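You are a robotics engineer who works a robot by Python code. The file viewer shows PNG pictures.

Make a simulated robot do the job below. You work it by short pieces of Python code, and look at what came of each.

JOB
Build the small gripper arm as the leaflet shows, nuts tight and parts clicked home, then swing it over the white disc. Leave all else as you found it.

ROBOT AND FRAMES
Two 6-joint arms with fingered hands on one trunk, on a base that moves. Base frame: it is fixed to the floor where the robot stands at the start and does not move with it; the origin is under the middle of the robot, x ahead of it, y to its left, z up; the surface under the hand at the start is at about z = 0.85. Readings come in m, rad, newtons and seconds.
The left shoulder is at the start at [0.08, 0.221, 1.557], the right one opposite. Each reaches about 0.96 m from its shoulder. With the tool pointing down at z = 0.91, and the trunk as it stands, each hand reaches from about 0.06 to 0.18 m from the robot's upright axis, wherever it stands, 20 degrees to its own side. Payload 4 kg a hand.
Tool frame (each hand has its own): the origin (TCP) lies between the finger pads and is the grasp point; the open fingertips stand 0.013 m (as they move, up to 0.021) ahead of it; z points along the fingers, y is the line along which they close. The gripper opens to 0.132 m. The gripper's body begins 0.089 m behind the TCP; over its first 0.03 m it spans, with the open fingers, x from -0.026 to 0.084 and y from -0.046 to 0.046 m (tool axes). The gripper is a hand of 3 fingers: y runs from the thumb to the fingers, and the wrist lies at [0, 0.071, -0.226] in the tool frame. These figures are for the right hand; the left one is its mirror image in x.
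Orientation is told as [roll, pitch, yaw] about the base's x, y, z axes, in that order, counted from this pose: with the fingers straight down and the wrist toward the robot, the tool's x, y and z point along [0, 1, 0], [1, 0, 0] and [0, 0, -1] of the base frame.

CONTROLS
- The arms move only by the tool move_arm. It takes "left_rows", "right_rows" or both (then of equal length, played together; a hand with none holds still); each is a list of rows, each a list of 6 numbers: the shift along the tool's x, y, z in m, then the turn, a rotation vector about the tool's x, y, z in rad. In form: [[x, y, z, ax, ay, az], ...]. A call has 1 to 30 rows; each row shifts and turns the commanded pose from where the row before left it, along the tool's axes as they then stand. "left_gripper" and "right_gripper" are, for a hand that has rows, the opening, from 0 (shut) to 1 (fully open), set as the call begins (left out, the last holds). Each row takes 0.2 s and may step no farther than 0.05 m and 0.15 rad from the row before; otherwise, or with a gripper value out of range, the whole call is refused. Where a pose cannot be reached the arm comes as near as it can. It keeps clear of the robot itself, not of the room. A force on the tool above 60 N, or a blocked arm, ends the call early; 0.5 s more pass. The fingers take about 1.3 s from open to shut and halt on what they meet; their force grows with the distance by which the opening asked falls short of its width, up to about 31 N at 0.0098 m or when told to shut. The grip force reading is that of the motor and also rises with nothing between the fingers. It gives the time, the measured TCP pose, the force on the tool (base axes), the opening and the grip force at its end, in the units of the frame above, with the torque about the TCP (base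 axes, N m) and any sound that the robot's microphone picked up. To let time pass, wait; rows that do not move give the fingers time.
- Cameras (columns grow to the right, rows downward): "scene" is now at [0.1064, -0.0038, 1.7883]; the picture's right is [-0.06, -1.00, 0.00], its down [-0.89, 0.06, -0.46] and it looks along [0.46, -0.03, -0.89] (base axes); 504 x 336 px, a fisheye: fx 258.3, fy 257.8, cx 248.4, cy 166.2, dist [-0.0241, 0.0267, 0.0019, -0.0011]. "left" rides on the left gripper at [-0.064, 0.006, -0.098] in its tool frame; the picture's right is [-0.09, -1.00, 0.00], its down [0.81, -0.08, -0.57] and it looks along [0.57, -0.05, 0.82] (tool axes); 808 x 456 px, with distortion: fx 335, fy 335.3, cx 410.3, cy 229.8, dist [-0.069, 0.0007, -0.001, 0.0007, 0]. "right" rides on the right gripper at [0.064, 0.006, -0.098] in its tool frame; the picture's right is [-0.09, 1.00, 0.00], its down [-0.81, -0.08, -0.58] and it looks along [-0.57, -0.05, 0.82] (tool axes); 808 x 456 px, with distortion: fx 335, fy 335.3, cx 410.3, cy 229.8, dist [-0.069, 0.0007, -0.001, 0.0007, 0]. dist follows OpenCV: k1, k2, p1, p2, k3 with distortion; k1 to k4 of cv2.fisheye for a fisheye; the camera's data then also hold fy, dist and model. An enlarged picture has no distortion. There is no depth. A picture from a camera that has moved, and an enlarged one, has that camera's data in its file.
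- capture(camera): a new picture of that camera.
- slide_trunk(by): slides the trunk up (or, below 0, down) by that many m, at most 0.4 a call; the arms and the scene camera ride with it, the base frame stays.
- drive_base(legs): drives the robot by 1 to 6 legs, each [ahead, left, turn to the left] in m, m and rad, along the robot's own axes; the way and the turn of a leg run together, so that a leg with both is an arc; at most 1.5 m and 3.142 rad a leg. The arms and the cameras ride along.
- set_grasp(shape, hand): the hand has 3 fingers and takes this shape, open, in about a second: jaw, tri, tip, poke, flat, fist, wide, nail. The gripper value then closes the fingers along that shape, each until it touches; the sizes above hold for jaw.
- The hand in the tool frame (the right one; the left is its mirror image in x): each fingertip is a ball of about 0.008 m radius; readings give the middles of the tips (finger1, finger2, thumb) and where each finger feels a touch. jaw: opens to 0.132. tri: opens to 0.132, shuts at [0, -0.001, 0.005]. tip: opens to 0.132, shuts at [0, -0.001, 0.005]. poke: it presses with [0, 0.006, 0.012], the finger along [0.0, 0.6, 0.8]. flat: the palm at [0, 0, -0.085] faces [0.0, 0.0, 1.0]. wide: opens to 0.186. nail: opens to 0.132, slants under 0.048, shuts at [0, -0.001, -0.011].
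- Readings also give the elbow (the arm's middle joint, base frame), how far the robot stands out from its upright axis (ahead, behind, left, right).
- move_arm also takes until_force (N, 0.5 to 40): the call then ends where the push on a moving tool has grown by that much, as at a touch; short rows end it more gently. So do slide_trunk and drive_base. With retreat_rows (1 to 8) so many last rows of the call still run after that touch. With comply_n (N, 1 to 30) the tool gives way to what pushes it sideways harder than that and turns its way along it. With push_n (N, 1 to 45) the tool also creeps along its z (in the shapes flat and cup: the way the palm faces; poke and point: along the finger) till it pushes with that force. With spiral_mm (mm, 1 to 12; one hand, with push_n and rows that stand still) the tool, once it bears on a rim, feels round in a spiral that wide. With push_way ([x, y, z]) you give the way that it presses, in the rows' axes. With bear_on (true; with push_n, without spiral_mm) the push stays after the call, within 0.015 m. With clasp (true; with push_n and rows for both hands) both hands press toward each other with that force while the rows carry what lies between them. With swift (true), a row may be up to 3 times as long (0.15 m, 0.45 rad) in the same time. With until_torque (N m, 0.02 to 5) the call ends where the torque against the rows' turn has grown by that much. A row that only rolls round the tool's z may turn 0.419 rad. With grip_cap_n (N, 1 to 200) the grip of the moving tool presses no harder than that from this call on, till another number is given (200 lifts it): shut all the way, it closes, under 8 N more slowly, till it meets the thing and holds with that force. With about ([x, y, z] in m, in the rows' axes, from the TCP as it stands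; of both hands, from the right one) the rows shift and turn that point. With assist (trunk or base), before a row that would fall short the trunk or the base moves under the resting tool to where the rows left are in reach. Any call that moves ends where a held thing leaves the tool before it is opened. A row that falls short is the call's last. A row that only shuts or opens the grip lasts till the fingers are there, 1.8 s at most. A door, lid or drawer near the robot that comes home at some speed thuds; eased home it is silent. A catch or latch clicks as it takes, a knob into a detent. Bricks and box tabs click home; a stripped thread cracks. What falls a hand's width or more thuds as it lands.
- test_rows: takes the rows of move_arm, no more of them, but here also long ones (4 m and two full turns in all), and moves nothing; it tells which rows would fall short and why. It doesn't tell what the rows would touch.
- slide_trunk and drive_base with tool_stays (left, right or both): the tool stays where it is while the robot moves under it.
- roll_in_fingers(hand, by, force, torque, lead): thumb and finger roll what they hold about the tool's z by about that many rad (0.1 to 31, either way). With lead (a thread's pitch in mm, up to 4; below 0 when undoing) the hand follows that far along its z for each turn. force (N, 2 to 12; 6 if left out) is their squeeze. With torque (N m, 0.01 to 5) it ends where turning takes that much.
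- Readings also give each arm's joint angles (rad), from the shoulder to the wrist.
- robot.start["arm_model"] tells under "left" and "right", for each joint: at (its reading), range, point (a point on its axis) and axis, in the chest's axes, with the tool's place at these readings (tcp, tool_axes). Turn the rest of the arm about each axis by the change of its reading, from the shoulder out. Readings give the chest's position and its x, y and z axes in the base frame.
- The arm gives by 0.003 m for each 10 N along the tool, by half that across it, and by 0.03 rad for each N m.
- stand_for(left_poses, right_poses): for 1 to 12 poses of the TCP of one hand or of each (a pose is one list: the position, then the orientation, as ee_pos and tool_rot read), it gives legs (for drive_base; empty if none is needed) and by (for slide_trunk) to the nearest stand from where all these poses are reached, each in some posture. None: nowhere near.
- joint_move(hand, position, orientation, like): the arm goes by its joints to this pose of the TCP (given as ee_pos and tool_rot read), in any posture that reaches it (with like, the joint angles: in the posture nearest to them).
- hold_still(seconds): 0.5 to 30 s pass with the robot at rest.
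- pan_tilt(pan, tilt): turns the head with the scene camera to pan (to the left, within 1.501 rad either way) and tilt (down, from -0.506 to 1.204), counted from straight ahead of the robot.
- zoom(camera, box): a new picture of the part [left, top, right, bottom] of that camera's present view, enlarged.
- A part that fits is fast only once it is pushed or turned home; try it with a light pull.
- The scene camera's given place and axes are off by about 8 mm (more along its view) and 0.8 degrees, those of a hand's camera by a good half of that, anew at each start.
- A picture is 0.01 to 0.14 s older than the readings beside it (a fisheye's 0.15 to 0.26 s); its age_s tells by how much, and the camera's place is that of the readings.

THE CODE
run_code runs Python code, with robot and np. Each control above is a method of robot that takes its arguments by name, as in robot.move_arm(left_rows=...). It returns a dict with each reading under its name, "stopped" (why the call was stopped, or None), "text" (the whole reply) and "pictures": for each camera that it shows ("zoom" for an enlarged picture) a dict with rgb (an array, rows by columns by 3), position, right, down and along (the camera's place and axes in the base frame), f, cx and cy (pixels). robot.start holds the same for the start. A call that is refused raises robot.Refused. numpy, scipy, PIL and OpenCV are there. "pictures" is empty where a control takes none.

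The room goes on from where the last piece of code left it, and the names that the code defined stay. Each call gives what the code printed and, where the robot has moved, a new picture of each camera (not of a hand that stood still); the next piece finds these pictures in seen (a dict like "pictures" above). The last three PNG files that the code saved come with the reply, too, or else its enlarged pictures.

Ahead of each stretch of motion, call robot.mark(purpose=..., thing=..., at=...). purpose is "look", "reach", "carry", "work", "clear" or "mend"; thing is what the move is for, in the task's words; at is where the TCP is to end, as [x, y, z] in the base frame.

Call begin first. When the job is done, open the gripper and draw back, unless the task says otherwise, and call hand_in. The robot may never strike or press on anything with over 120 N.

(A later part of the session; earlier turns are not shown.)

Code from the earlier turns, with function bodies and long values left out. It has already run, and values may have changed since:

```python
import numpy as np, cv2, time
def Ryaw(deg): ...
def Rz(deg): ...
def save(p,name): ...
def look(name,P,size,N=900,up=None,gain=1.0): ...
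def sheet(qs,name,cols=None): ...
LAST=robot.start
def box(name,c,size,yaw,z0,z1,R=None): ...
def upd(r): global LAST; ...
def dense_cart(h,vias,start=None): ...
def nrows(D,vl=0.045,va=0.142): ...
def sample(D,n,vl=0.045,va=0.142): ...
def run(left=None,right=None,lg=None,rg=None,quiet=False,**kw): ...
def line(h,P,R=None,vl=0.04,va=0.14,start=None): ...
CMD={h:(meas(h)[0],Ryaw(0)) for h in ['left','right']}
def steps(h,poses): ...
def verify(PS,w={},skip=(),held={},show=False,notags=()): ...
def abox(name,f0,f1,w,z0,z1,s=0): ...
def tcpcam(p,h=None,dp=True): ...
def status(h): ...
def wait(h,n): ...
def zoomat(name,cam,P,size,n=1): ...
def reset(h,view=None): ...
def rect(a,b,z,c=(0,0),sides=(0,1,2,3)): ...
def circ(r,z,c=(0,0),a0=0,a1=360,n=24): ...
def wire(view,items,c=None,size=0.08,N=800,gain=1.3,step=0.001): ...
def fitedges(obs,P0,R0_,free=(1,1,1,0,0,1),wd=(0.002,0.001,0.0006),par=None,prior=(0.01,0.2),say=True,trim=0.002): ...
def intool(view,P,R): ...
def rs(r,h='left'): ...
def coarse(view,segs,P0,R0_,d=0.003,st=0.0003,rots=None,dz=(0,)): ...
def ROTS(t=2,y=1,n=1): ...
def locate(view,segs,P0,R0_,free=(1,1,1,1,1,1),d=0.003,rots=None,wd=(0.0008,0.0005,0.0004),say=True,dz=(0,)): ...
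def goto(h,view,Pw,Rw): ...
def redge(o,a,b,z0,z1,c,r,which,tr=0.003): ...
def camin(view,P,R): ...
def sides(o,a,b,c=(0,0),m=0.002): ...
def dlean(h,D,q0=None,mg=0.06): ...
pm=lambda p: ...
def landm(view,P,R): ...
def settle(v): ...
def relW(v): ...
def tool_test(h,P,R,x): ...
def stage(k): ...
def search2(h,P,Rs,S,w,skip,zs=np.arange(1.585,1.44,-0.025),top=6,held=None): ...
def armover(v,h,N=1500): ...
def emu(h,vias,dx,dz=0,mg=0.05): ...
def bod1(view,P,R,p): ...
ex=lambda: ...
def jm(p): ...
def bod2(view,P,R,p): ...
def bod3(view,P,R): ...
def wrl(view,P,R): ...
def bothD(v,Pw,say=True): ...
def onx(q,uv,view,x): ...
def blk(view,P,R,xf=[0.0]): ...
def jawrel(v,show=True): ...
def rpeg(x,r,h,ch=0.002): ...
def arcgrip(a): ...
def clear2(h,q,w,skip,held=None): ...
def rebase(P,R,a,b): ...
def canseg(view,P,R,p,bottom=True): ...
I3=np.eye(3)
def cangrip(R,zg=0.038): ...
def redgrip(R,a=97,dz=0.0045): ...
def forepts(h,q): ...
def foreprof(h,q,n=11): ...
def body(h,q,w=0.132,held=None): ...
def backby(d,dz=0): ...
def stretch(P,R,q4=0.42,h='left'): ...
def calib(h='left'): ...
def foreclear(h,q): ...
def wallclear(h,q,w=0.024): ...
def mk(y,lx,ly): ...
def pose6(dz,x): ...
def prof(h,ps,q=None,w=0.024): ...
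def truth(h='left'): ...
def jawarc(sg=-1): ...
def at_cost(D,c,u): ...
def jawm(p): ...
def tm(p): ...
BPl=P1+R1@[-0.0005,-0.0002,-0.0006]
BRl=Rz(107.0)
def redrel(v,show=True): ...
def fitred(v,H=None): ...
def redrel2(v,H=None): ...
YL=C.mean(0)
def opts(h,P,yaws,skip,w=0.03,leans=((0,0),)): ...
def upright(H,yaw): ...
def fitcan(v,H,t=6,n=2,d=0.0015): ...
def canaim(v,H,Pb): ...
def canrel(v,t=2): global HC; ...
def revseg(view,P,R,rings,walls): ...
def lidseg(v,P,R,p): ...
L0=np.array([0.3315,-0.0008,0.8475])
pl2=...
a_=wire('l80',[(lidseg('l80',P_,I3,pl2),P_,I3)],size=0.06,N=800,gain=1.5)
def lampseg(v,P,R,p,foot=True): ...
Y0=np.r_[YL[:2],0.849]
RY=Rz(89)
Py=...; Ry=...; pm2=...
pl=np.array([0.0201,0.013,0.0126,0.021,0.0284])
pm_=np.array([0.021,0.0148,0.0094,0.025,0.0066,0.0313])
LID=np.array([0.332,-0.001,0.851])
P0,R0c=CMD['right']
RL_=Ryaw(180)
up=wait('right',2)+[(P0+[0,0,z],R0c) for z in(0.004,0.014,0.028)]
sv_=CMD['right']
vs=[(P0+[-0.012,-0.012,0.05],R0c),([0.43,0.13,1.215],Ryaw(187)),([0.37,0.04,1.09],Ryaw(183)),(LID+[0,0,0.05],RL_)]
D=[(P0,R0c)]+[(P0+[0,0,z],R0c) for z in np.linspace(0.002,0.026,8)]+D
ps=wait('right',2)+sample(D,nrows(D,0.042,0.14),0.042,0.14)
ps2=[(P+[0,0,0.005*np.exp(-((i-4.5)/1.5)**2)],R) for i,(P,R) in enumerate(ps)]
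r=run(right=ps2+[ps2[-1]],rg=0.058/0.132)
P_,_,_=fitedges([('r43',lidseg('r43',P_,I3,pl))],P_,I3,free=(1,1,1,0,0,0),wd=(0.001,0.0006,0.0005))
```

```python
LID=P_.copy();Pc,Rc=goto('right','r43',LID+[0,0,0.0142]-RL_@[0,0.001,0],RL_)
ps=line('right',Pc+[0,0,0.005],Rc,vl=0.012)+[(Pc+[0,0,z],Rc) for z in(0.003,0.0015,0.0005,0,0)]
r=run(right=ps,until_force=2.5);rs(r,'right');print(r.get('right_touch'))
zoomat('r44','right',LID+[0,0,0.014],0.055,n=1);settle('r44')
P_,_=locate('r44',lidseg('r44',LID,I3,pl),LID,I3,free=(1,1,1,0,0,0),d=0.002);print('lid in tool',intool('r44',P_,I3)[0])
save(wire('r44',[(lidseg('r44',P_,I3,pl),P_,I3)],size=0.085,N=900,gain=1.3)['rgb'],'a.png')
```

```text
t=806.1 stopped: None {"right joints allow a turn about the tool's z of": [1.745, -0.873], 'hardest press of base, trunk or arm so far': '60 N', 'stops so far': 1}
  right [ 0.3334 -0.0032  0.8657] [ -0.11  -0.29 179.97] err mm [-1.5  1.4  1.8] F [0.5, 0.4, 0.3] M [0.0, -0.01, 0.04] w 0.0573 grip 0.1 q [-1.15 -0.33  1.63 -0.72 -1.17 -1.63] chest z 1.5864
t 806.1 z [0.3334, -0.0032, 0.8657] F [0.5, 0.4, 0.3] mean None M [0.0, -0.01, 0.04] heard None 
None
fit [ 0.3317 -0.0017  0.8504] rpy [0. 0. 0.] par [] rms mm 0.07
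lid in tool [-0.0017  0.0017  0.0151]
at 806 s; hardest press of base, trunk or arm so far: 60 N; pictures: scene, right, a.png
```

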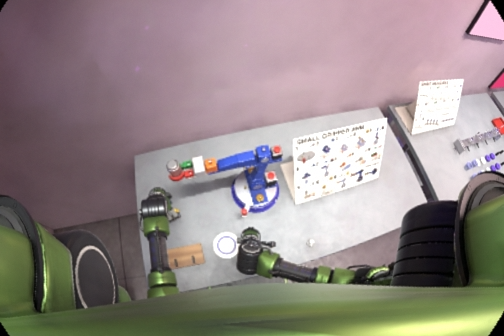

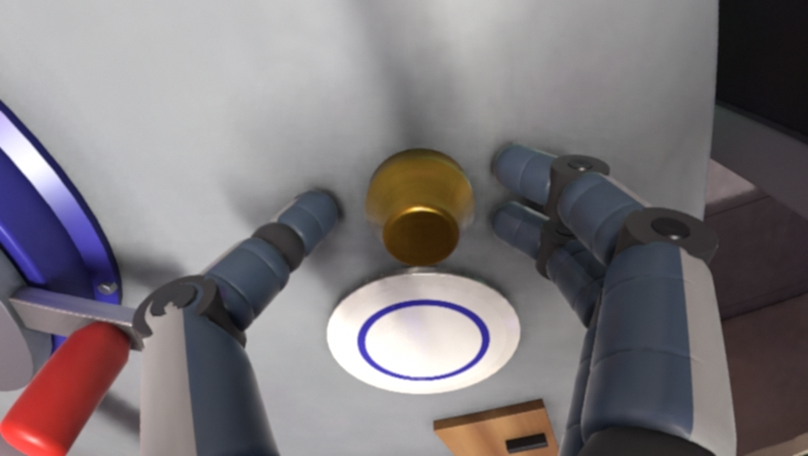

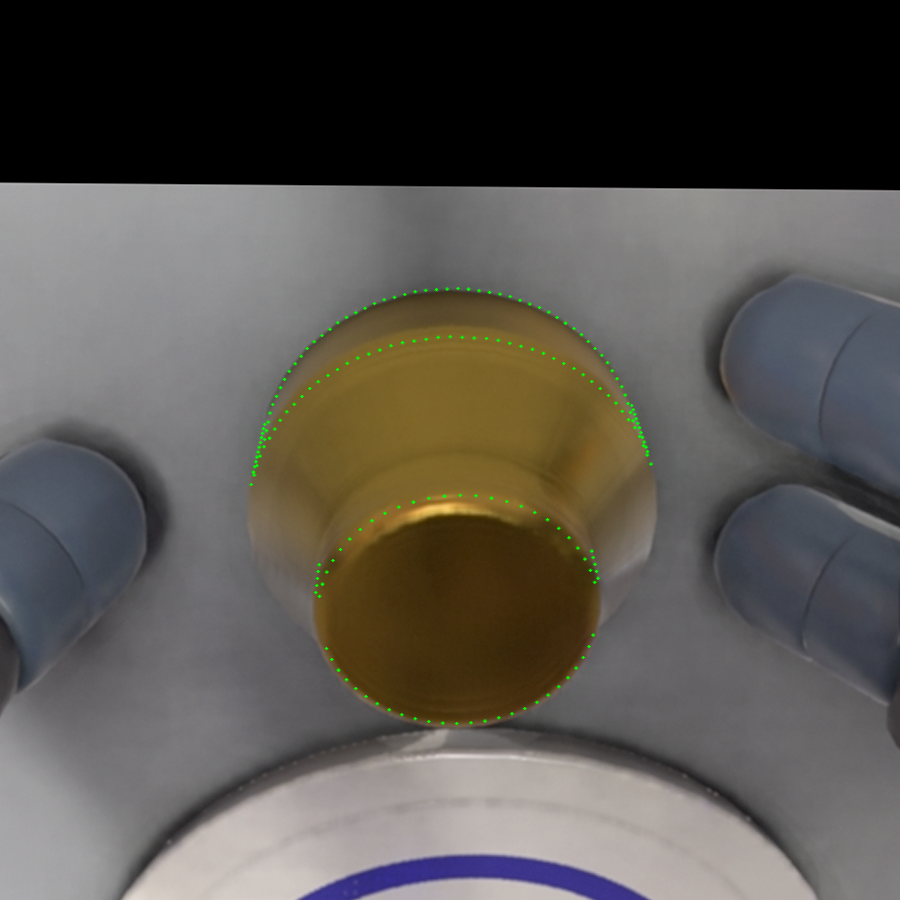

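```python
P0,R0c=CMD['right'];Pn=P0+R0c@[-0.0012,0.0005,0]
r=run(right=[(Pn-[0,0,z],R0c) for z in(0.001,0.002,0.002)]);rs(r,'right');print(r.get('right_touch'))
r=run(right=wait('right',1),rg=0.0,grip_cap_n=18);rs(r,'right');print(r.get('right_touch'),r['right_fingertips'])
zoomat('r45','right',LID+[0,0,0.014],0.055,n=1);settle('r45')
P_,R_=locate('r45',lidseg('r45',LID,I3,pl),P_,I3,free=(1,1,1,1,1,0),d=0.002);HL=intool('r45',P_,R_);print('lid in tool',HL[0],HL[1][:,2])
save(wire('r45',[(lidseg('r45',P_,R_,pl),P_,R_)],size=0.085,N=900,gain=1.3)['rgb'],'a.png')
```

```text
t=806.8 stopped: None {'right_touch': [[0.0121, 0.0369, 0.0147], [-0.011, 0.0381, 0.0146], None], "right joints allow a turn about the tool's z of": [1.92, -0.873], 'hardest press of base, trunk or arm so far': '60 N', 'stops so far': 1}
  right [ 0.3329 -0.0019  0.8646] [ -0.11  -0.29 179.97] err mm [-1.5  1.5  2.7] F [-0.2, -0.6, 2.3] M [-0.05, 0.05, 0.03] w 0.0573 grip 0.0 q [-1.16 -0.33  1.63 -0.72 -1.17 -1.63] chest z 1.5865
t 806.8 z [0.3329, -0.0019, 0.8646] F [-0.2, -0.6, 2.3] mean None M [-0.05, 0.05, 0.03] heard None 
[[0.0121, 0.0369, 0.0147], [-0.011, 0.0381, 0.0146], None]
t=808.1 stopped: None {'left_mean force': [0.04, 0.18, 0.1], 'right_mean force': [0.6, -0.23, 3.16], 'right_touch': [[0.0091, 0.0185, 0.0076], [-0.0096, 0.0196, 0.0097], [0.0, -0.0254, 0.0112]], "right joints allow a turn about the tool's z of": [1.92, -0.873], 'hardest press of base, trunk or arm so far': '60 N', 'stops so far': 1}
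  right [ 0.334  -0.0032  0.8648] [  -0.17   -0.11 -179.98] err mm [-0.4  0.2  2.9] F [1.2, 0.3, 4.2] M [0.02, -0.1, -0.03] w 0.0317 grip 15.8 q [-1.16 -0.33  1.63 -0.73 -1.17 -1.63] chest z 1.5865
t 808.1 z [0.334, -0.0032, 0.8648] F [1.2, 0.3, 4.2] mean [0.6, -0.23, 3.16] M [0.02, -0.1, -0.03] heard None 
[[0.0091, 0.0185, 0.0076], [-0.0096, 0.0196, 0.0097], [0.0, -0.0254, 0.0112]] [[0.0123, 0.0245, 0.0053], [-0.0122, 0.0244, 0.0053], [-0.0003, -0.0284, 0.0056]]
fit [ 0.3336 -0.0026  0.8505] rpy [ 2.   -0.06 -0.  ] par [] rms mm 0.07
lid in tool [ 0.     -0.0001  0.0142] [ 0.0339  0.0032 -0.9994]
at 808 s; hardest press of base, trunk or arm so far: 60 N; pictures: scene, right, a.png
```

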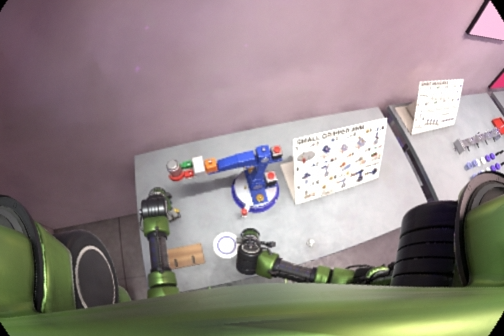

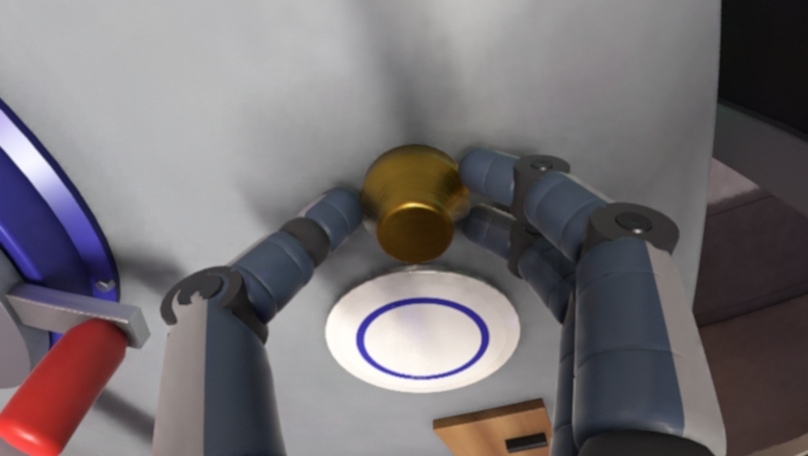

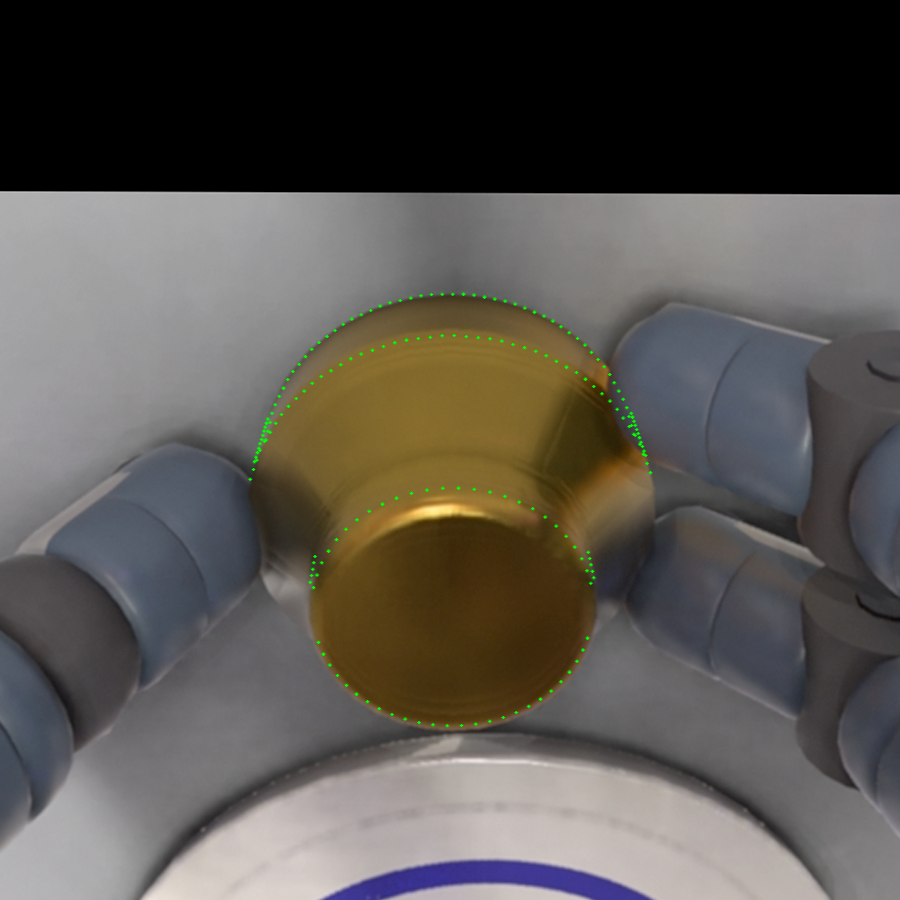

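```python
robot.mark(purpose='carry',thing='gold lid',at=[0.496,0.23,1.212])
P0,R0c=CMD['right']
r=run(right=[(P0+[0,0,z],R0c) for z in(0.002,0.005,0.01,0.016,0.02)]);rs(r,'right');print(r.get('right_touch'),r['right_fingertips'])
def fitlid(v,H,t=3):
    Pt,Rt=CMD['right'];zoomat(v,'right',Pt+Rt@[0,0,0.002],0.05,n=1);settle(v);Pt,Rt=tcpcam(v);Ph,Rh=Pt+Rt@H[0],Rt@H[1]
    P_,R_=coarse(v,lidseg(v,Ph,Rh,pl),Ph,Rh,d=0.0015,st=0.0005,rots=ROTS(t,0,1))
    for k in range(2):P_,R_,_=fitedges([(v,lidseg(v,P_,R_,pl))],P_,R_,free=(1,1,1,1,1,1),wd=(0.001,0.0006,0.0004),say=(k==1))
    Hn=intool(v,P_,R_);print(v,'lid in hand',Hn[0],'axis in tool',Hn[1][:,2].round(3));return P_,R_
# calibrate the lid's outline on the picture where it stood flat on the table
def lidseg(v,P,R,p):
    Rs,h1,Rk,h2,h3=p;return revseg(v,P,R,[(Rs-0.0002,0.0006,50,1),(Rk-0.0004,h3-0.0003,100,0),(Rk-0.0013,h3,60,1)],[])+circ(Rs,h1-0.002,a0=0,a1=0.01,n=1)[:0]+[s for sg in(1,-1) for s in circ(Rs,h1-0.002,a0=np.degrees(np.arctan2(*camin(v,P,R)[1::-1]))+sg*100,a1=np.degrees(np.arctan2(*camin(v,P,R)[1::-1]))+sg*125,n=4)]
P44,_=locate('r44',lidseg('r44',LID,I3,pl),LID,I3,free=(1,1,1,0,0,0),d=0.002)
P44,_,pl3=fitedges([('r44',lambda p:lidseg('r44',P44,I3,[pl[0],pl[1],p[0],pl[3],p[1]]))],P44,I3,free=(1,1,1,0,0,0),par=[pl[2],pl[4]],wd=(0.001,0.0006,0.0004))
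pl[2],pl[4]=pl3
P_,R_=fitlid('r46',(HL[0],Ryaw(180).T))
sheet([wire('r44',[(lidseg('r44',P44,I3,pl),P44,I3)],size=0.06,N=800,gain=1.3),wire('r46',[(lidseg('r46',P_,R_,pl),P_,R_)],size=0.06,N=800,gain=1.3)],'a.png')
```

```text
t=809.7 stopped: None {'right_touch': [[0.007, 0.0126, 0.0084], [-0.0079, 0.015, 0.0068], [-0.0017, -0.0108, 0.0061]], "right joints allow a turn about the tool's z of": [1.571, -0.873], 'hardest press of base, trunk or arm so far': '60 N', 'stops so far': 1}
  right [ 0.3323 -0.0035  0.884 ] [  -0.06   -0.34 -179.98] err mm [-2.1 -0.1  2.1] F [-0.6, -0.7, 0.3] M [-0.01, 0.02, -0.03] w 0.0238 grip 17.9 q [-1.16 -0.35  1.7  -0.71 -1.21 -1.66] chest z 1.5864
t 809.7 z [0.3323, -0.0035, 0.884] F [-0.6, -0.7, 0.3] mean None M [-0.01, 0.02, -0.03] heard None 
[[0.007, 0.0126, 0.0084], [-0.0079, 0.015, 0.0068], [-0.0017, -0.0108, 0.0061]] [[0.0121, 0.0153, 0.0039], [-0.0116, 0.0192, 0.0046], [0.0001, -0.0158, 0.0024]]
fit [ 0.3317 -0.0015  0.8503] rpy [0. 0. 0.] par [] rms mm 0.06
fit [ 0.3317 -0.0023  0.8525] rpy [0. 0. 0.] par [12.23 27.58] rms mm 0.03
fit [ 0.332  -0.0026  0.8651] rpy [ 0.7  -0.85 -7.88] par [] rms mm 0.04
r46 lid in hand [-0.0009  0.0005  0.0188] axis in tool [ 0.01   0.022 -1.   ]
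at 810 s; hardest press of base, trunk or arm so far: 60 N; pictures: scene, right, a.png
```

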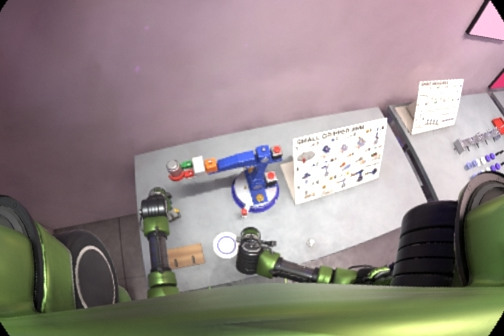

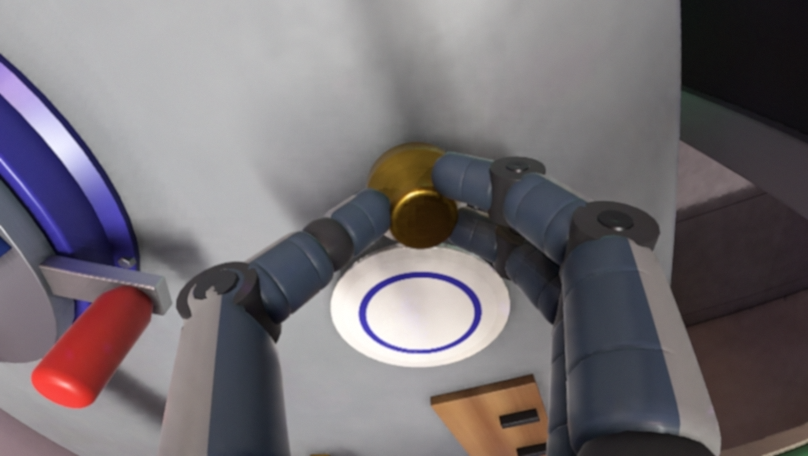

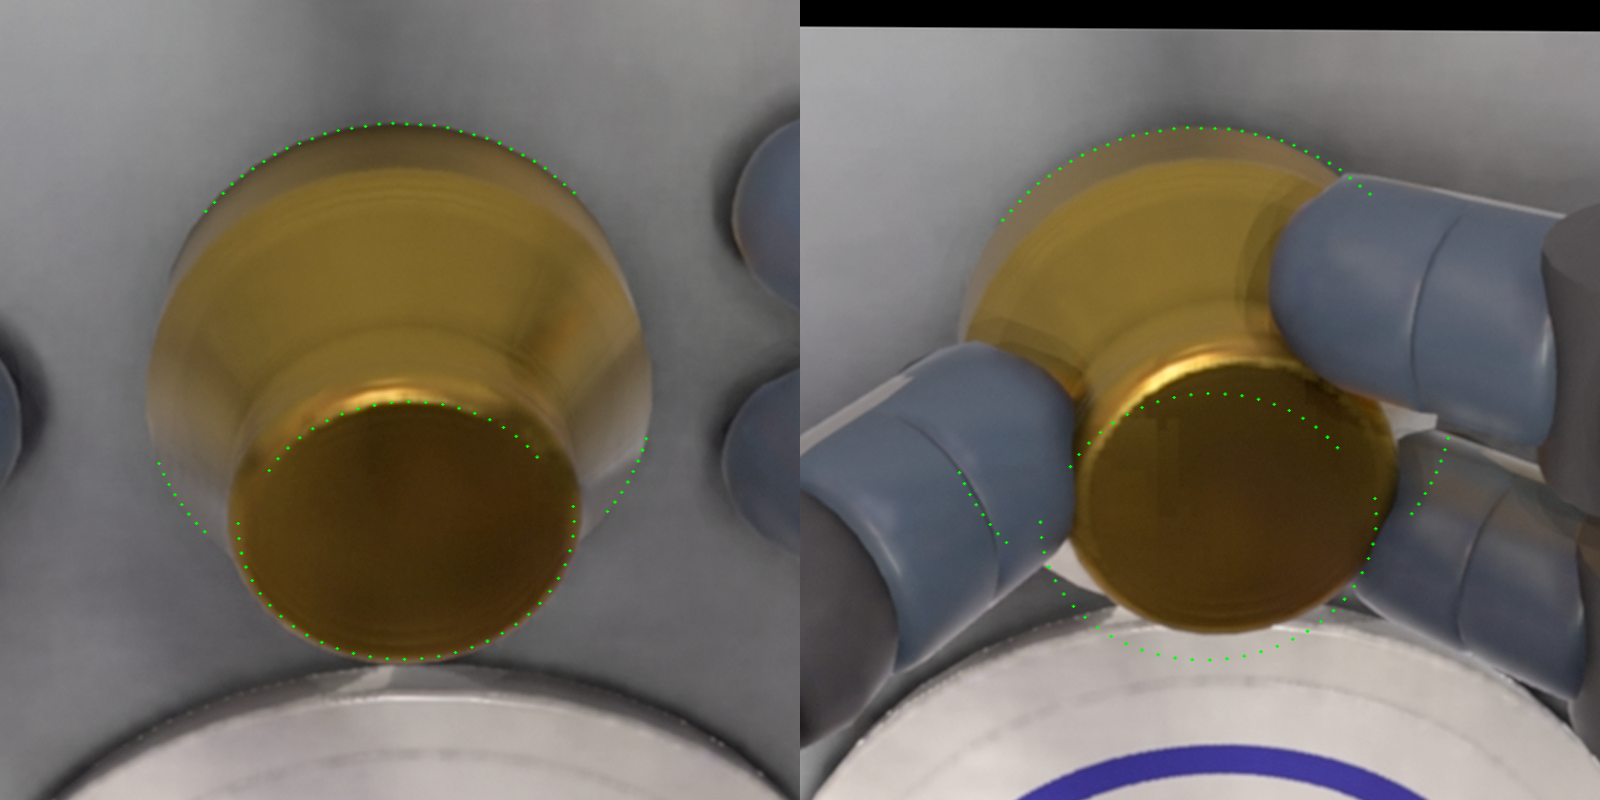

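```python
pl=np.array([0.0201,0.013,0.0126,0.021,0.0284])
def lidseg(v,P,R,p):
    Rs,h1,Rk,h2,h3=p;return revseg(v,P,R,[(Rs-0.0002,0.0006,42,1),(Rk-0.0001,h3-0.0006,75,0),(Rk-0.0012,h3,50,1)],[])
P44,_=locate('r44',lidseg('r44',LID,I3,pl),LID,I3,free=(1,1,1,0,0,0),d=0.002)
Pt,Rt=tcpcam('r46');best_=None
P_,R_=coarse('r46',lidseg('r46',LID,I3,pl),np.array([0.331,-0.003,0.857]),I3,d=0.003,st=0.0005,rots=ROTS(6,0,2),dz=(-0.006,-0.003,0,0.003))
for k in range(2):P_,R_,_=fitedges([('r46',lidseg('r46',P_,R_,pl))],P_,R_,free=(1,1,1,1,1,1),wd=(0.001,0.0006,0.0004))
print(intool('r46',P_,R_)[0],R_[:,2])
zoomat('l81','left',LID+[0,0,0.016],0.07,n=1)
sheet([wire('r46',[(lidseg('r46',P_,R_,pl),P_,R_)],size=0.06,N=800,gain=1.3),look('l81',LID+[0,0,0.016],0.08,800,gain=1.4,up=[0,0,1])],'a.png')
```

```text
fit [ 0.3318 -0.0014  0.85  ] rpy [0. 0. 0.] par [] rms mm 0.04
fit [0.3334 0.0001 0.8579] rpy [ 1.85 -7.6  -2.36] par [] rms mm 0.03
fit [0.3334 0.0002 0.8578] rpy [ 1.44 -7.62  0.57] par [] rms mm 0.03
[-0.0037 -0.0009  0.0262] [-0.1322 -0.0265  0.9909]
at 810 s; hardest press of base, trunk or arm so far: 60 N; pictures: a.png
```

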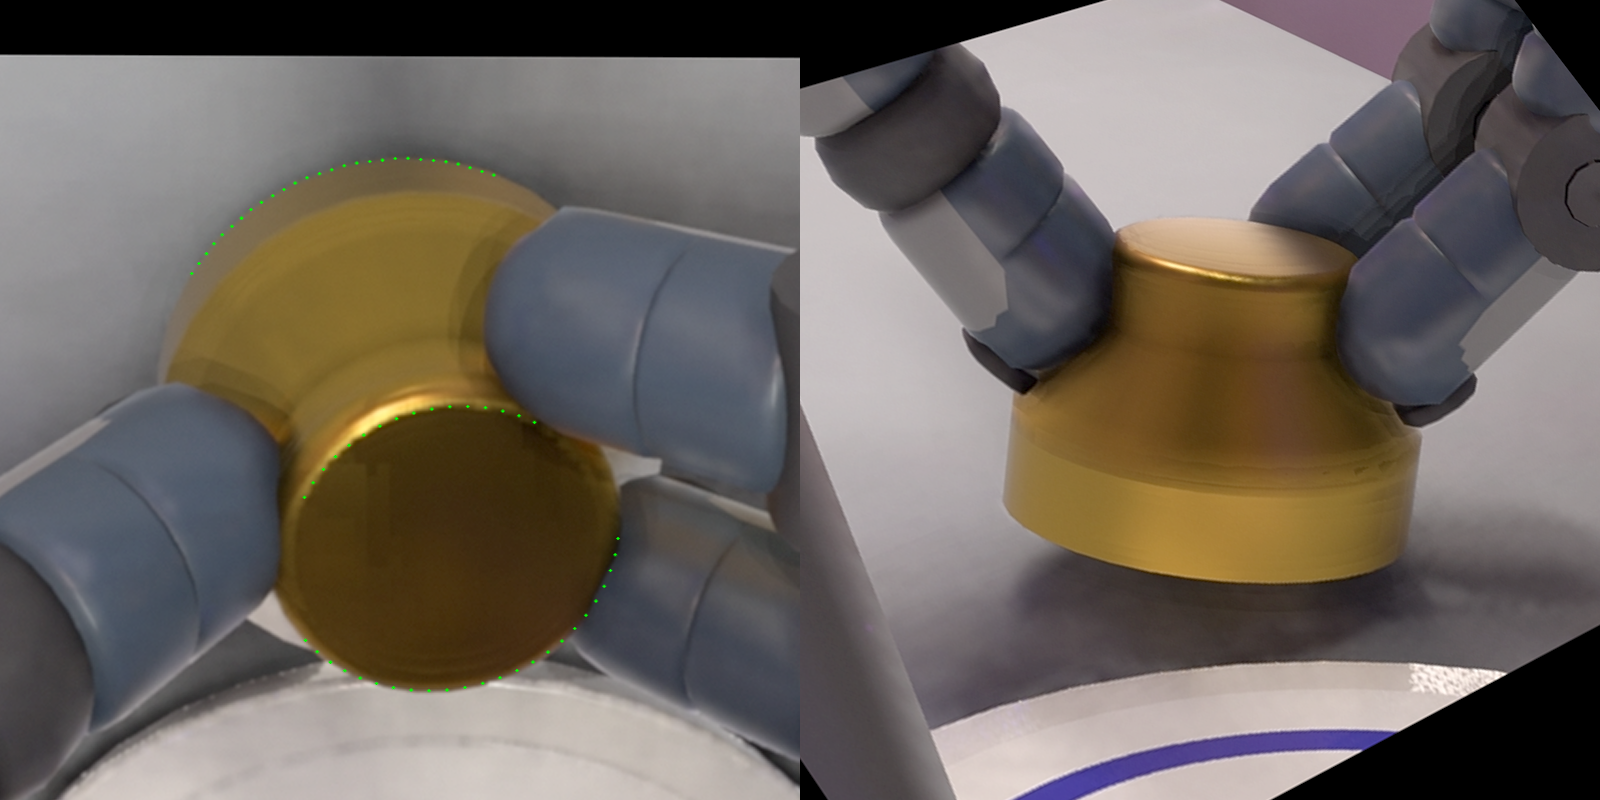

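```python
robot.mark(purpose='mend',thing='gold lid: grip anew by its knob',at=[0.332,-0.002,0.880])
P0,R0c=CMD['right'];Pn=P0+[0.0005,0.001,0]
r=run(right=[(Pn-[0,0,z],R0c) for z in(0.002,0.004,0.0052,0.0052)]);rs(r,'right')
r=run(right=wait('right',1),rg=0.031/0.132);rs(r,'right');print(r.get('right_touch'))
zoomat('r47','right',LID+[0,0,0.014],0.055,n=1);settle('r47')
P_,_=locate('r47',lidseg('r47',LID,I3,pl),[0.332,-0.001,0.8503],I3,free=(1,1,1,0,0,0),d=0.003);print('lid in tool',intool('r47',P_,I3)[0])
zoomat('l82','left',LID+[0,0,0.016],0.07,n=1)
sheet([wire('r47',[(lidseg('r47',P_,I3,pl),P_,I3)],size=0.06,N=800,gain=1.3),look('l82',LID+[0,0,0.016],0.08,800,gain=1.4,up=[0,0,1])],'a.png')
```

```text
t=810.8 stopped: None {'right_touch': [[0.0067, 0.0116, 0.0077], [-0.0087, 0.0141, 0.0071], [-0.0007, -0.0113, 0.0047]], "right joints allow a turn about the tool's z of": [1.571, -0.873], 'hardest press of base, trunk or arm so far': '60 N', 'stops so far': 1}
  right [ 0.3337 -0.0021  0.8793] [   0.06   -0.34 -179.98] err mm [-1.2  0.3  2.6] F [0.6, -0.4, -0.1] M [0.0, -0.05, 0.0] w 0.0235 grip 17.7 q [-1.16 -0.34  1.68 -0.71 -1.2  -1.66] chest z 1.5864
t 810.8 z [0.3337, -0.0021, 0.8793] F [0.6, -0.4, -0.1] mean None M [0.0, -0.05, 0.0] heard None 
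t=812.1 stopped: None {'left_mean force': [-0.03, -0.08, -0.04], 'right_mean force': [0.11, 0.17, -0.08], "right joints allow a turn about the tool's z of": [1.571, -0.873], 'hardest press of base, trunk or arm so far': '60 N', 'stops so far': 1}
  right [ 0.3337 -0.0021  0.8791] [   0.06   -0.34 -179.98] err mm [-1.2  0.3  2.4] F [0.6, 0.5, -0.3] M [0.0, 0.02, -0.02] w 0.0303 grip 0.0 q [-1.16 -0.34  1.68 -0.71 -1.2  -1.66] chest z 1.5864
t 812.1 z [0.3337, -0.0021, 0.8791] F [0.6, 0.5, -0.3] mean [0.11, 0.17, -0.08] M [0.0, 0.02, -0.02] heard None 
None
fit [0.3314 0.0008 0.8511] rpy [0. 0. 0.] par [] rms mm 0.09
lid in tool [-0.0023  0.0017  0.0274]
at 812 s; hardest press of base, trunk or arm so far: 60 N; pictures: scene, right, a.png
```

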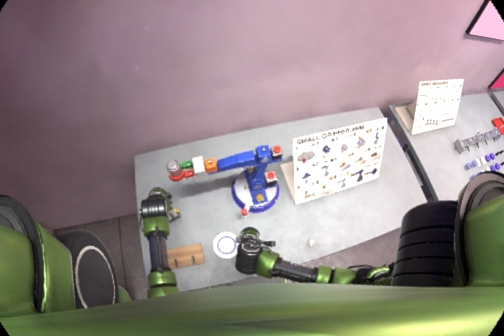

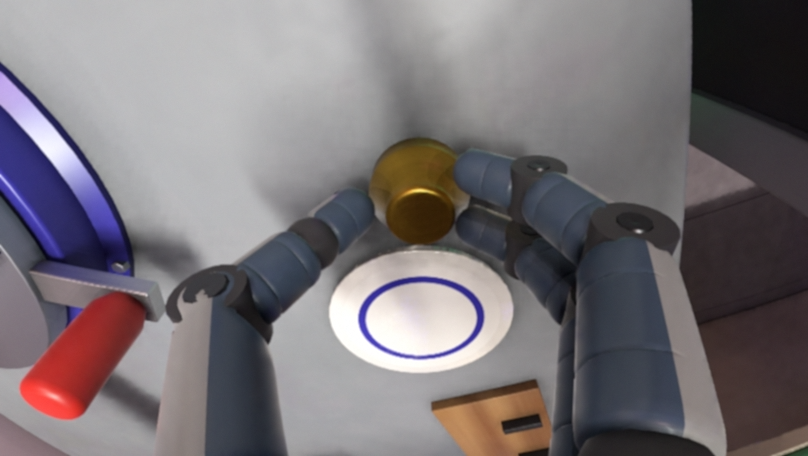

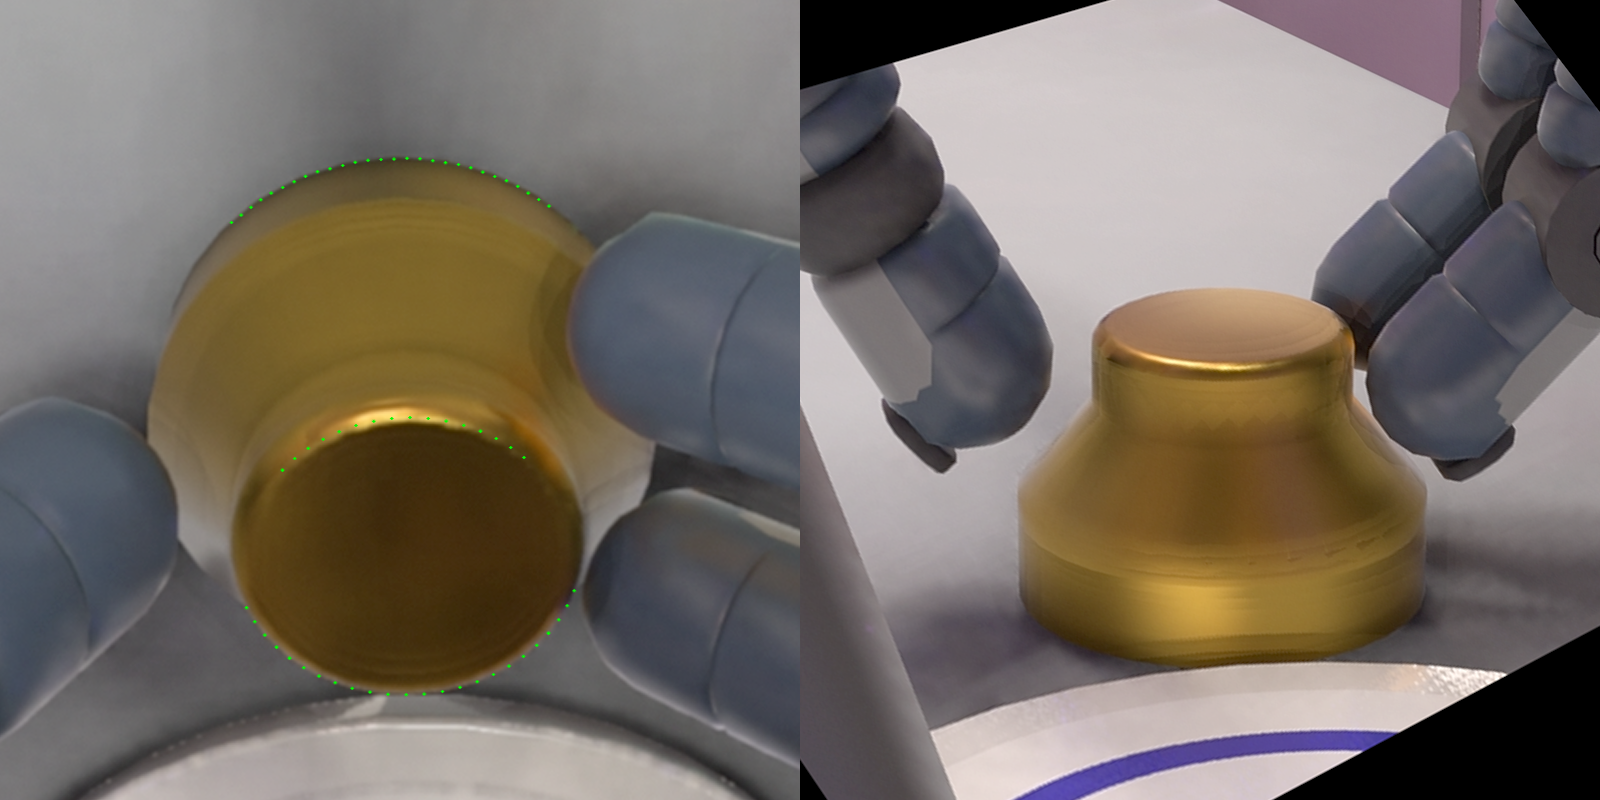

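```python
P0,R0c=CMD['right'];Pn=P0+R0c@[-0.002,0.0008,-0.0003]
r=run(right=[(Pn,R0c)],quiet=True)
r=run(right=wait('right',1),rg=0.0,grip_cap_n=22);rs(r,'right');print(r.get('right_touch'),r['right_fingertips'])
zoomat('l83','left',LID+[0,0,0.016],0.07,n=1)
def fitlid(v,H,t=3):
    Pt,Rt=CMD['right'];zoomat(v,'right',Pt+Rt@[0,0,0.012],0.05,n=1);settle(v);Pt,Rt=tcpcam(v);Ph,Rh=Pt+Rt@H[0],Rt@H[1]
    P_,R_=coarse(v,lidseg(v,Ph,Rh,pl),Ph,Rh,d=0.002,st=0.0005,rots=ROTS(t,0,1))
    for k in range(2):P_,R_,_=fitedges([(v,lidseg(v,P_,R_,pl))],P_,R_,free=(1,1,1,1,1,1),wd=(0.001,0.0006,0.0004),say=(k==1))
    Hn=intool(v,P_,R_);print(v,'lid in hand',Hn[0],'axis in tool',Hn[1][:,2].round(3));return P_,R_
P_,R_=fitlid('r48',(np.array([0,0.0005,0.028]),Ryaw(180).T));HL=intool('r48',P_,R_)
sheet([wire('r48',[(lidseg('r48',P_,R_,pl),P_,R_)],size=0.06,N=800,gain=1.3),look('l83',LID+[0,0,0.016],0.08,800,gain=1.4,up=[0,0,1])],'a.png')
```

```text
t=813.9 stopped: None {'left_mean force': [0.06, -0.11, -0.06], 'right_mean force': [-0.36, -0.14, 0.61], 'right_touch': [[0.0075, 0.0131, 0.0109], [-0.0088, 0.0113, 0.0077], [-0.0014, -0.0111, 0.0032]], "right joints allow a turn about the tool's z of": [1.571, -0.873], 'hardest press of base, trunk or arm so far': '60 N', 'stops so far': 1}
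  right [0.3313 0.0008 0.8799] [ -0.11  -0.46 179.97] err mm [-2.8  1.2  2.9] F [-0.6, 0.4, 1.5] M [-0.01, 0.08, 0.01] w 0.0192 grip 18.7 q [-1.16 -0.34  1.68 -0.71 -1.21 -1.66] chest z 1.5865
t 813.9 z [0.3313, 0.0008, 0.8799] F [-0.6, 0.4, 1.5] mean [-0.36, -0.14, 0.61] M [-0.01, 0.08, 0.01] heard None 
[[0.0075, 0.0131, 0.0109], [-0.0088, 0.0113, 0.0077], [-0.0014, -0.0111, 0.0032]] [[0.0123, 0.0147, 0.0051], [-0.0125, 0.016, 0.0055], [0.0003, -0.0177, 0.0028]]
fit [0.3332 0.0018 0.8507] rpy [-1.91 -5.06  1.15] par [] rms mm 0.05
r48 lid in hand [-0.0004 -0.0012  0.0286] axis in tool [-0.033  0.095 -0.995]
at 814 s; hardest press of base, trunk or arm so far: 60 N; pictures: scene, right, a.png
```

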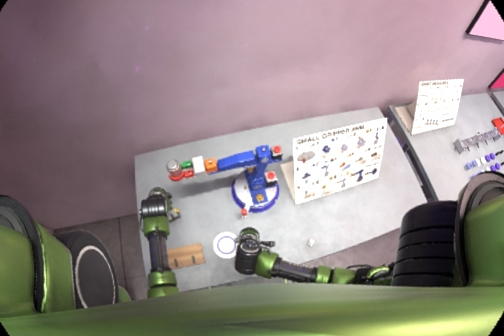

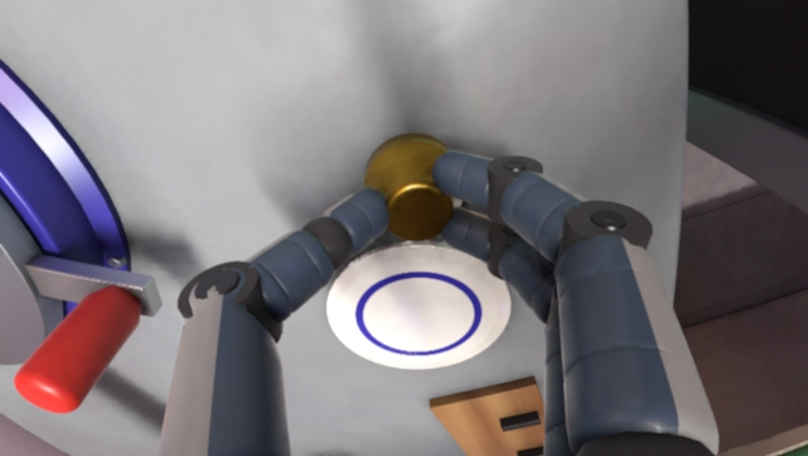

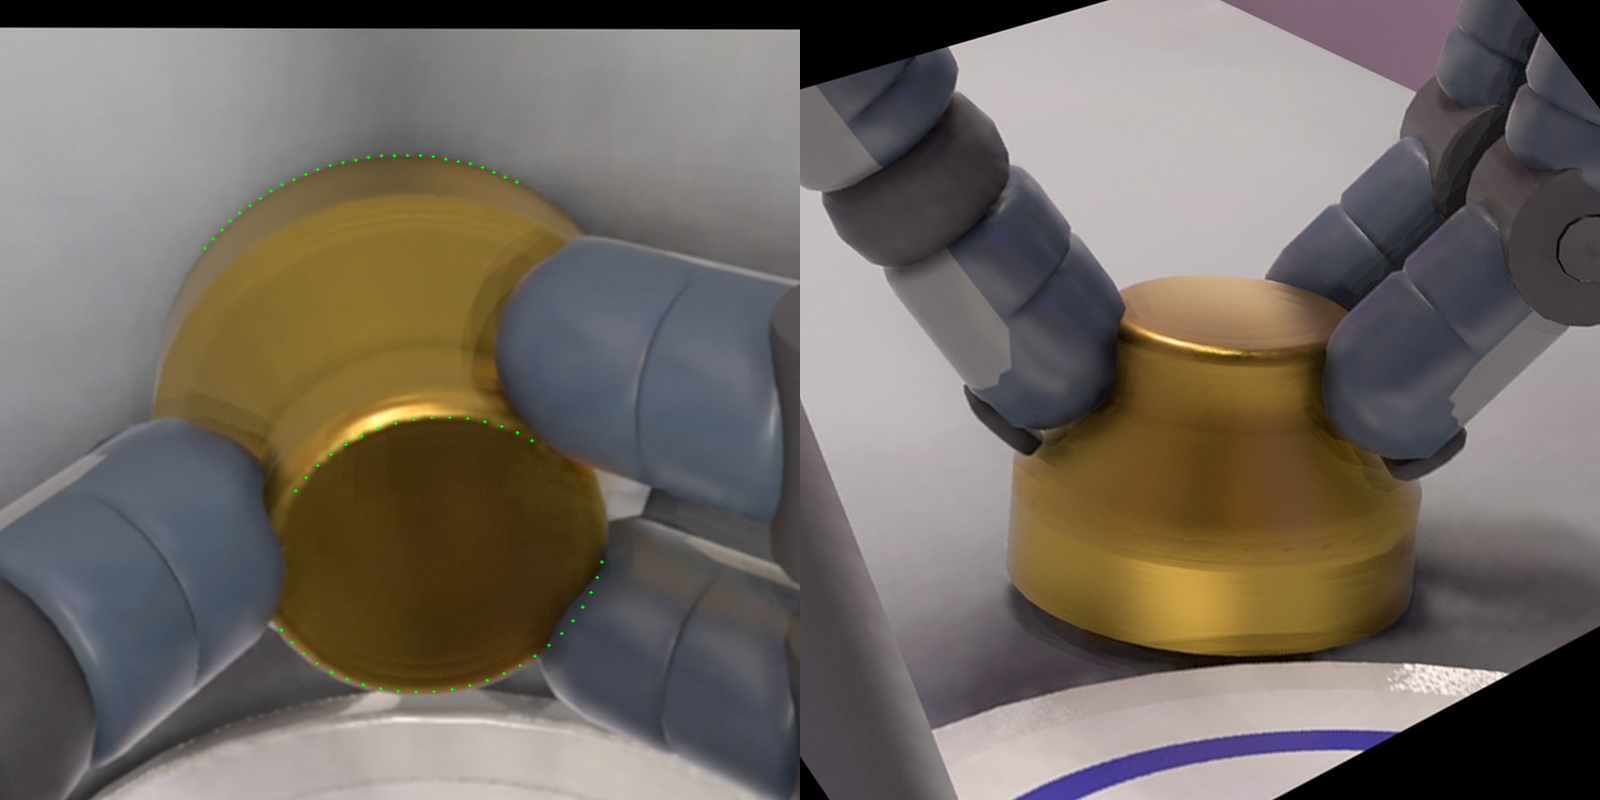

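```python
robot.mark(purpose='carry',thing='gold lid',at=[0.496,0.23,1.226])
P0,R0c=CMD['right']
r=run(right=[(P0+[0,0,z],R0c) for z in(0.002,0.006,0.012,0.018,0.022,0.022)]);rs(r,'right');print(r.get('right_touch'),r['right_fingertips'])
zoomat('l84','left',LID+[0,0,0.036],0.07,n=1)
P_,R_=fitlid('r49',HL);HL=intool('r49',P_,R_)
sheet([wire('r49',[(lidseg('r49',P_,R_,pl),P_,R_)],size=0.06,N=800,gain=1.3),look('l84',LID+[0,0,0.036],0.08,800,gain=1.4,up=[0,0,1])],'a.png')
```

```text
t=816.0 stopped: stopped in row 6 (right hand): the held thing left the tool; the commanded pose is now the measured one {"right joints allow a turn about the tool's z of": [1.222, -0.873], 'hardest press of base, trunk or arm so far': '60 N', 'stops so far': 1, 'stopped in row 6 (right hand)': 'the held thing left the tool; the commanded pose is now the measured one'}
  right [0.3332 0.0008 0.902 ] [  0.    -0.23 179.97] err mm [-0.9  1.2  3. ] F [-0.3, 0.0, 0.2] M [-0.01, 0.01, -0.01] w 0.0007 grip 0.2 q [-1.16 -0.35  1.76 -0.7  -1.25 -1.7 ] chest z 1.5864
t 816.0 z [0.3332, 0.0008, 0.902] F [-0.3, 0.0, 0.2] mean None M [-0.01, 0.01, -0.01] heard None stopped in row 6 (right hand): the held thing left the tool;
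None [[0.0123, 0.0074, 0.0046], [-0.0118, 0.0071, 0.0048], [0.0002, -0.0098, 0.0046]]
fit [0.3378 0.0011 0.8751] rpy [-5.12 -3.65 -3.37] par [] rms mm 0.08
r49 lid in hand [-0.0002 -0.0042  0.0265] axis in tool [-0.093  0.064 -0.994]
at 816 s; hardest press of base, trunk or arm so far: 60 N; pictures: scene, right, a.png
```

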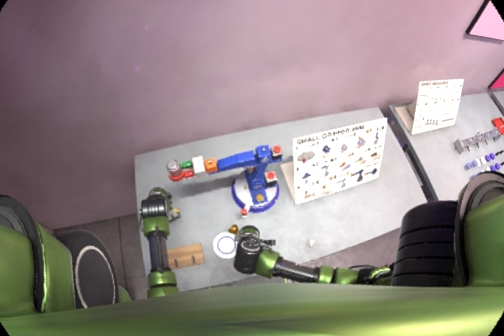

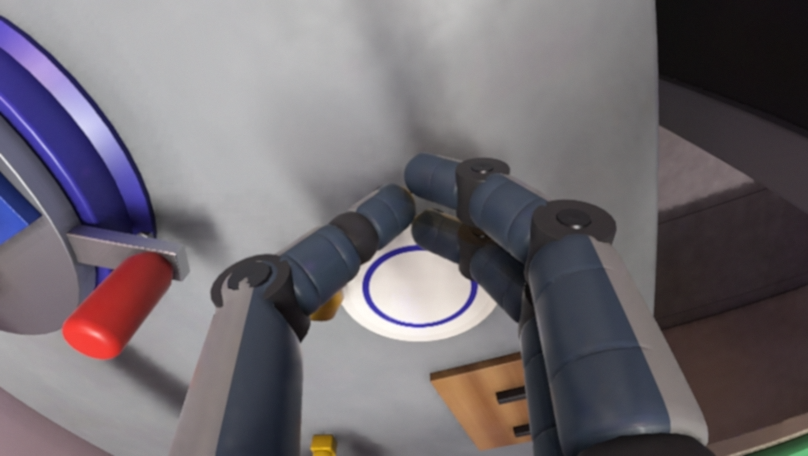

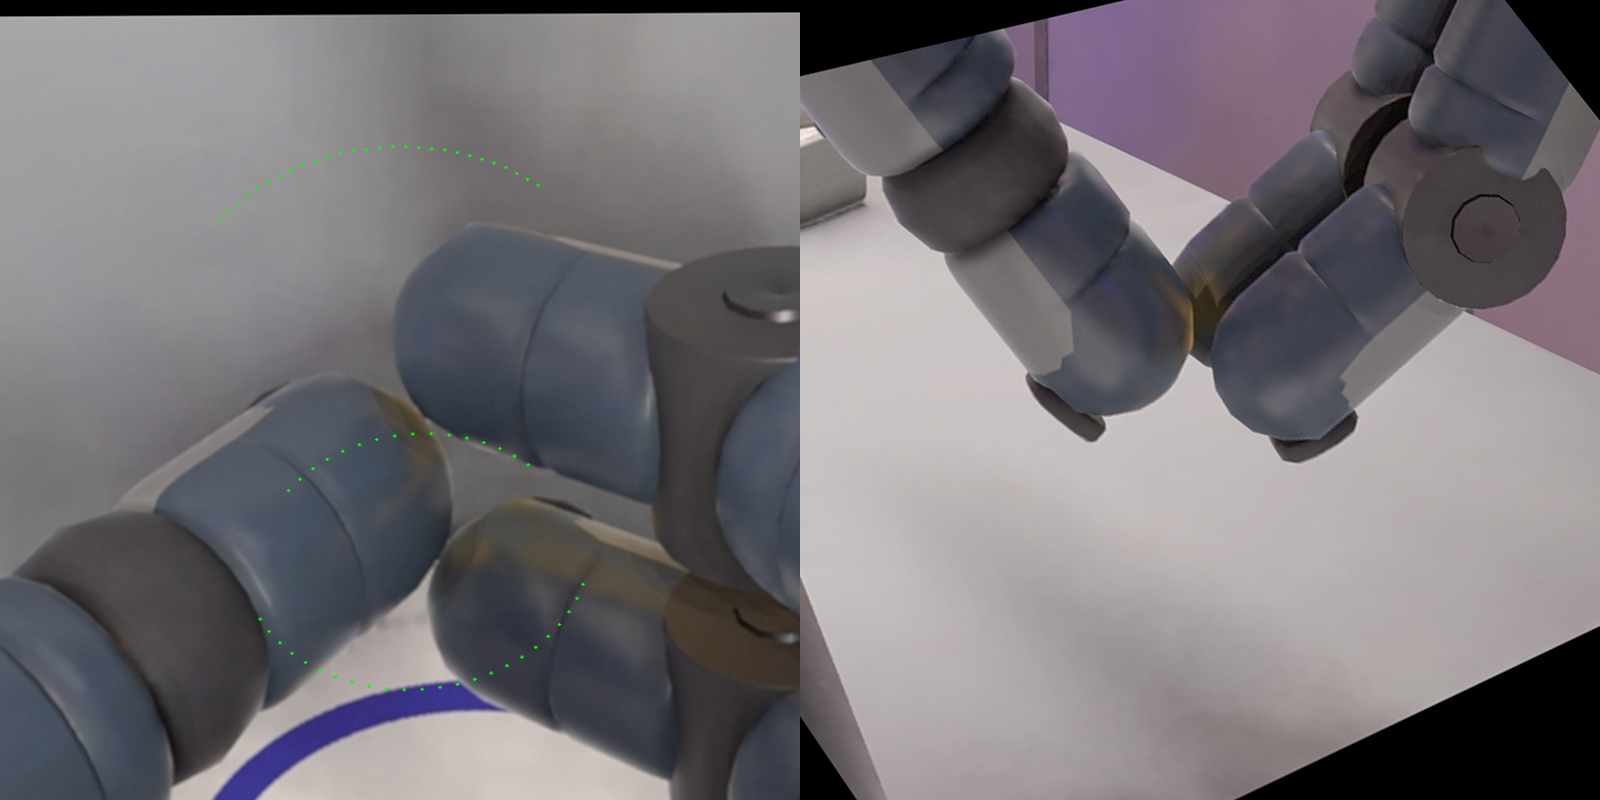

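```python
print(r['text'][-600:]);reset('right')
Lg=np.array([0.395,0.07,0.865])
zoomat('l85','left',Lg,0.16,n=2);settle('l85');zoomat('s15','scene',Lg,0.14,n=1)
sheet([look('l85',Lg,0.16,800,gain=1.4,up=[0,0,1]),look('s15',Lg,0.16,800,gain=1.1)],'a.png')
```

```text
, 1.759, -0.696, -1.251, -1.7]
right_elbow: [0.1619, -0.3135, 1.2205]
right joints allow a turn about the tool's z of: [1.222, -0.873]
trunk travel left (down, up): [-0.838, 0.002]
robot x, y, heading: [0.0913, -0.0141, 0.104]
stands out: [0.456, 0.29, 0.368, 0.378]
chest position: [0.0897, -0.0156, 1.5864]
chest axes: [[0.9943, 0.1069, -0.0007], [-0.1069, 0.9943, -0.0002], [0.0007, 0.0002, 1.0]]
head pan, tilt: [-0.063, 1.091]
hardest press of base, trunk or arm so far: 60 N
stops so far: 1
stopped in row 6 (right hand): the held thing left the tool; the commanded pose is now the measured one
at 816 s; hardest press of base, trunk or arm so far: 60 N; pictures: a.png
```

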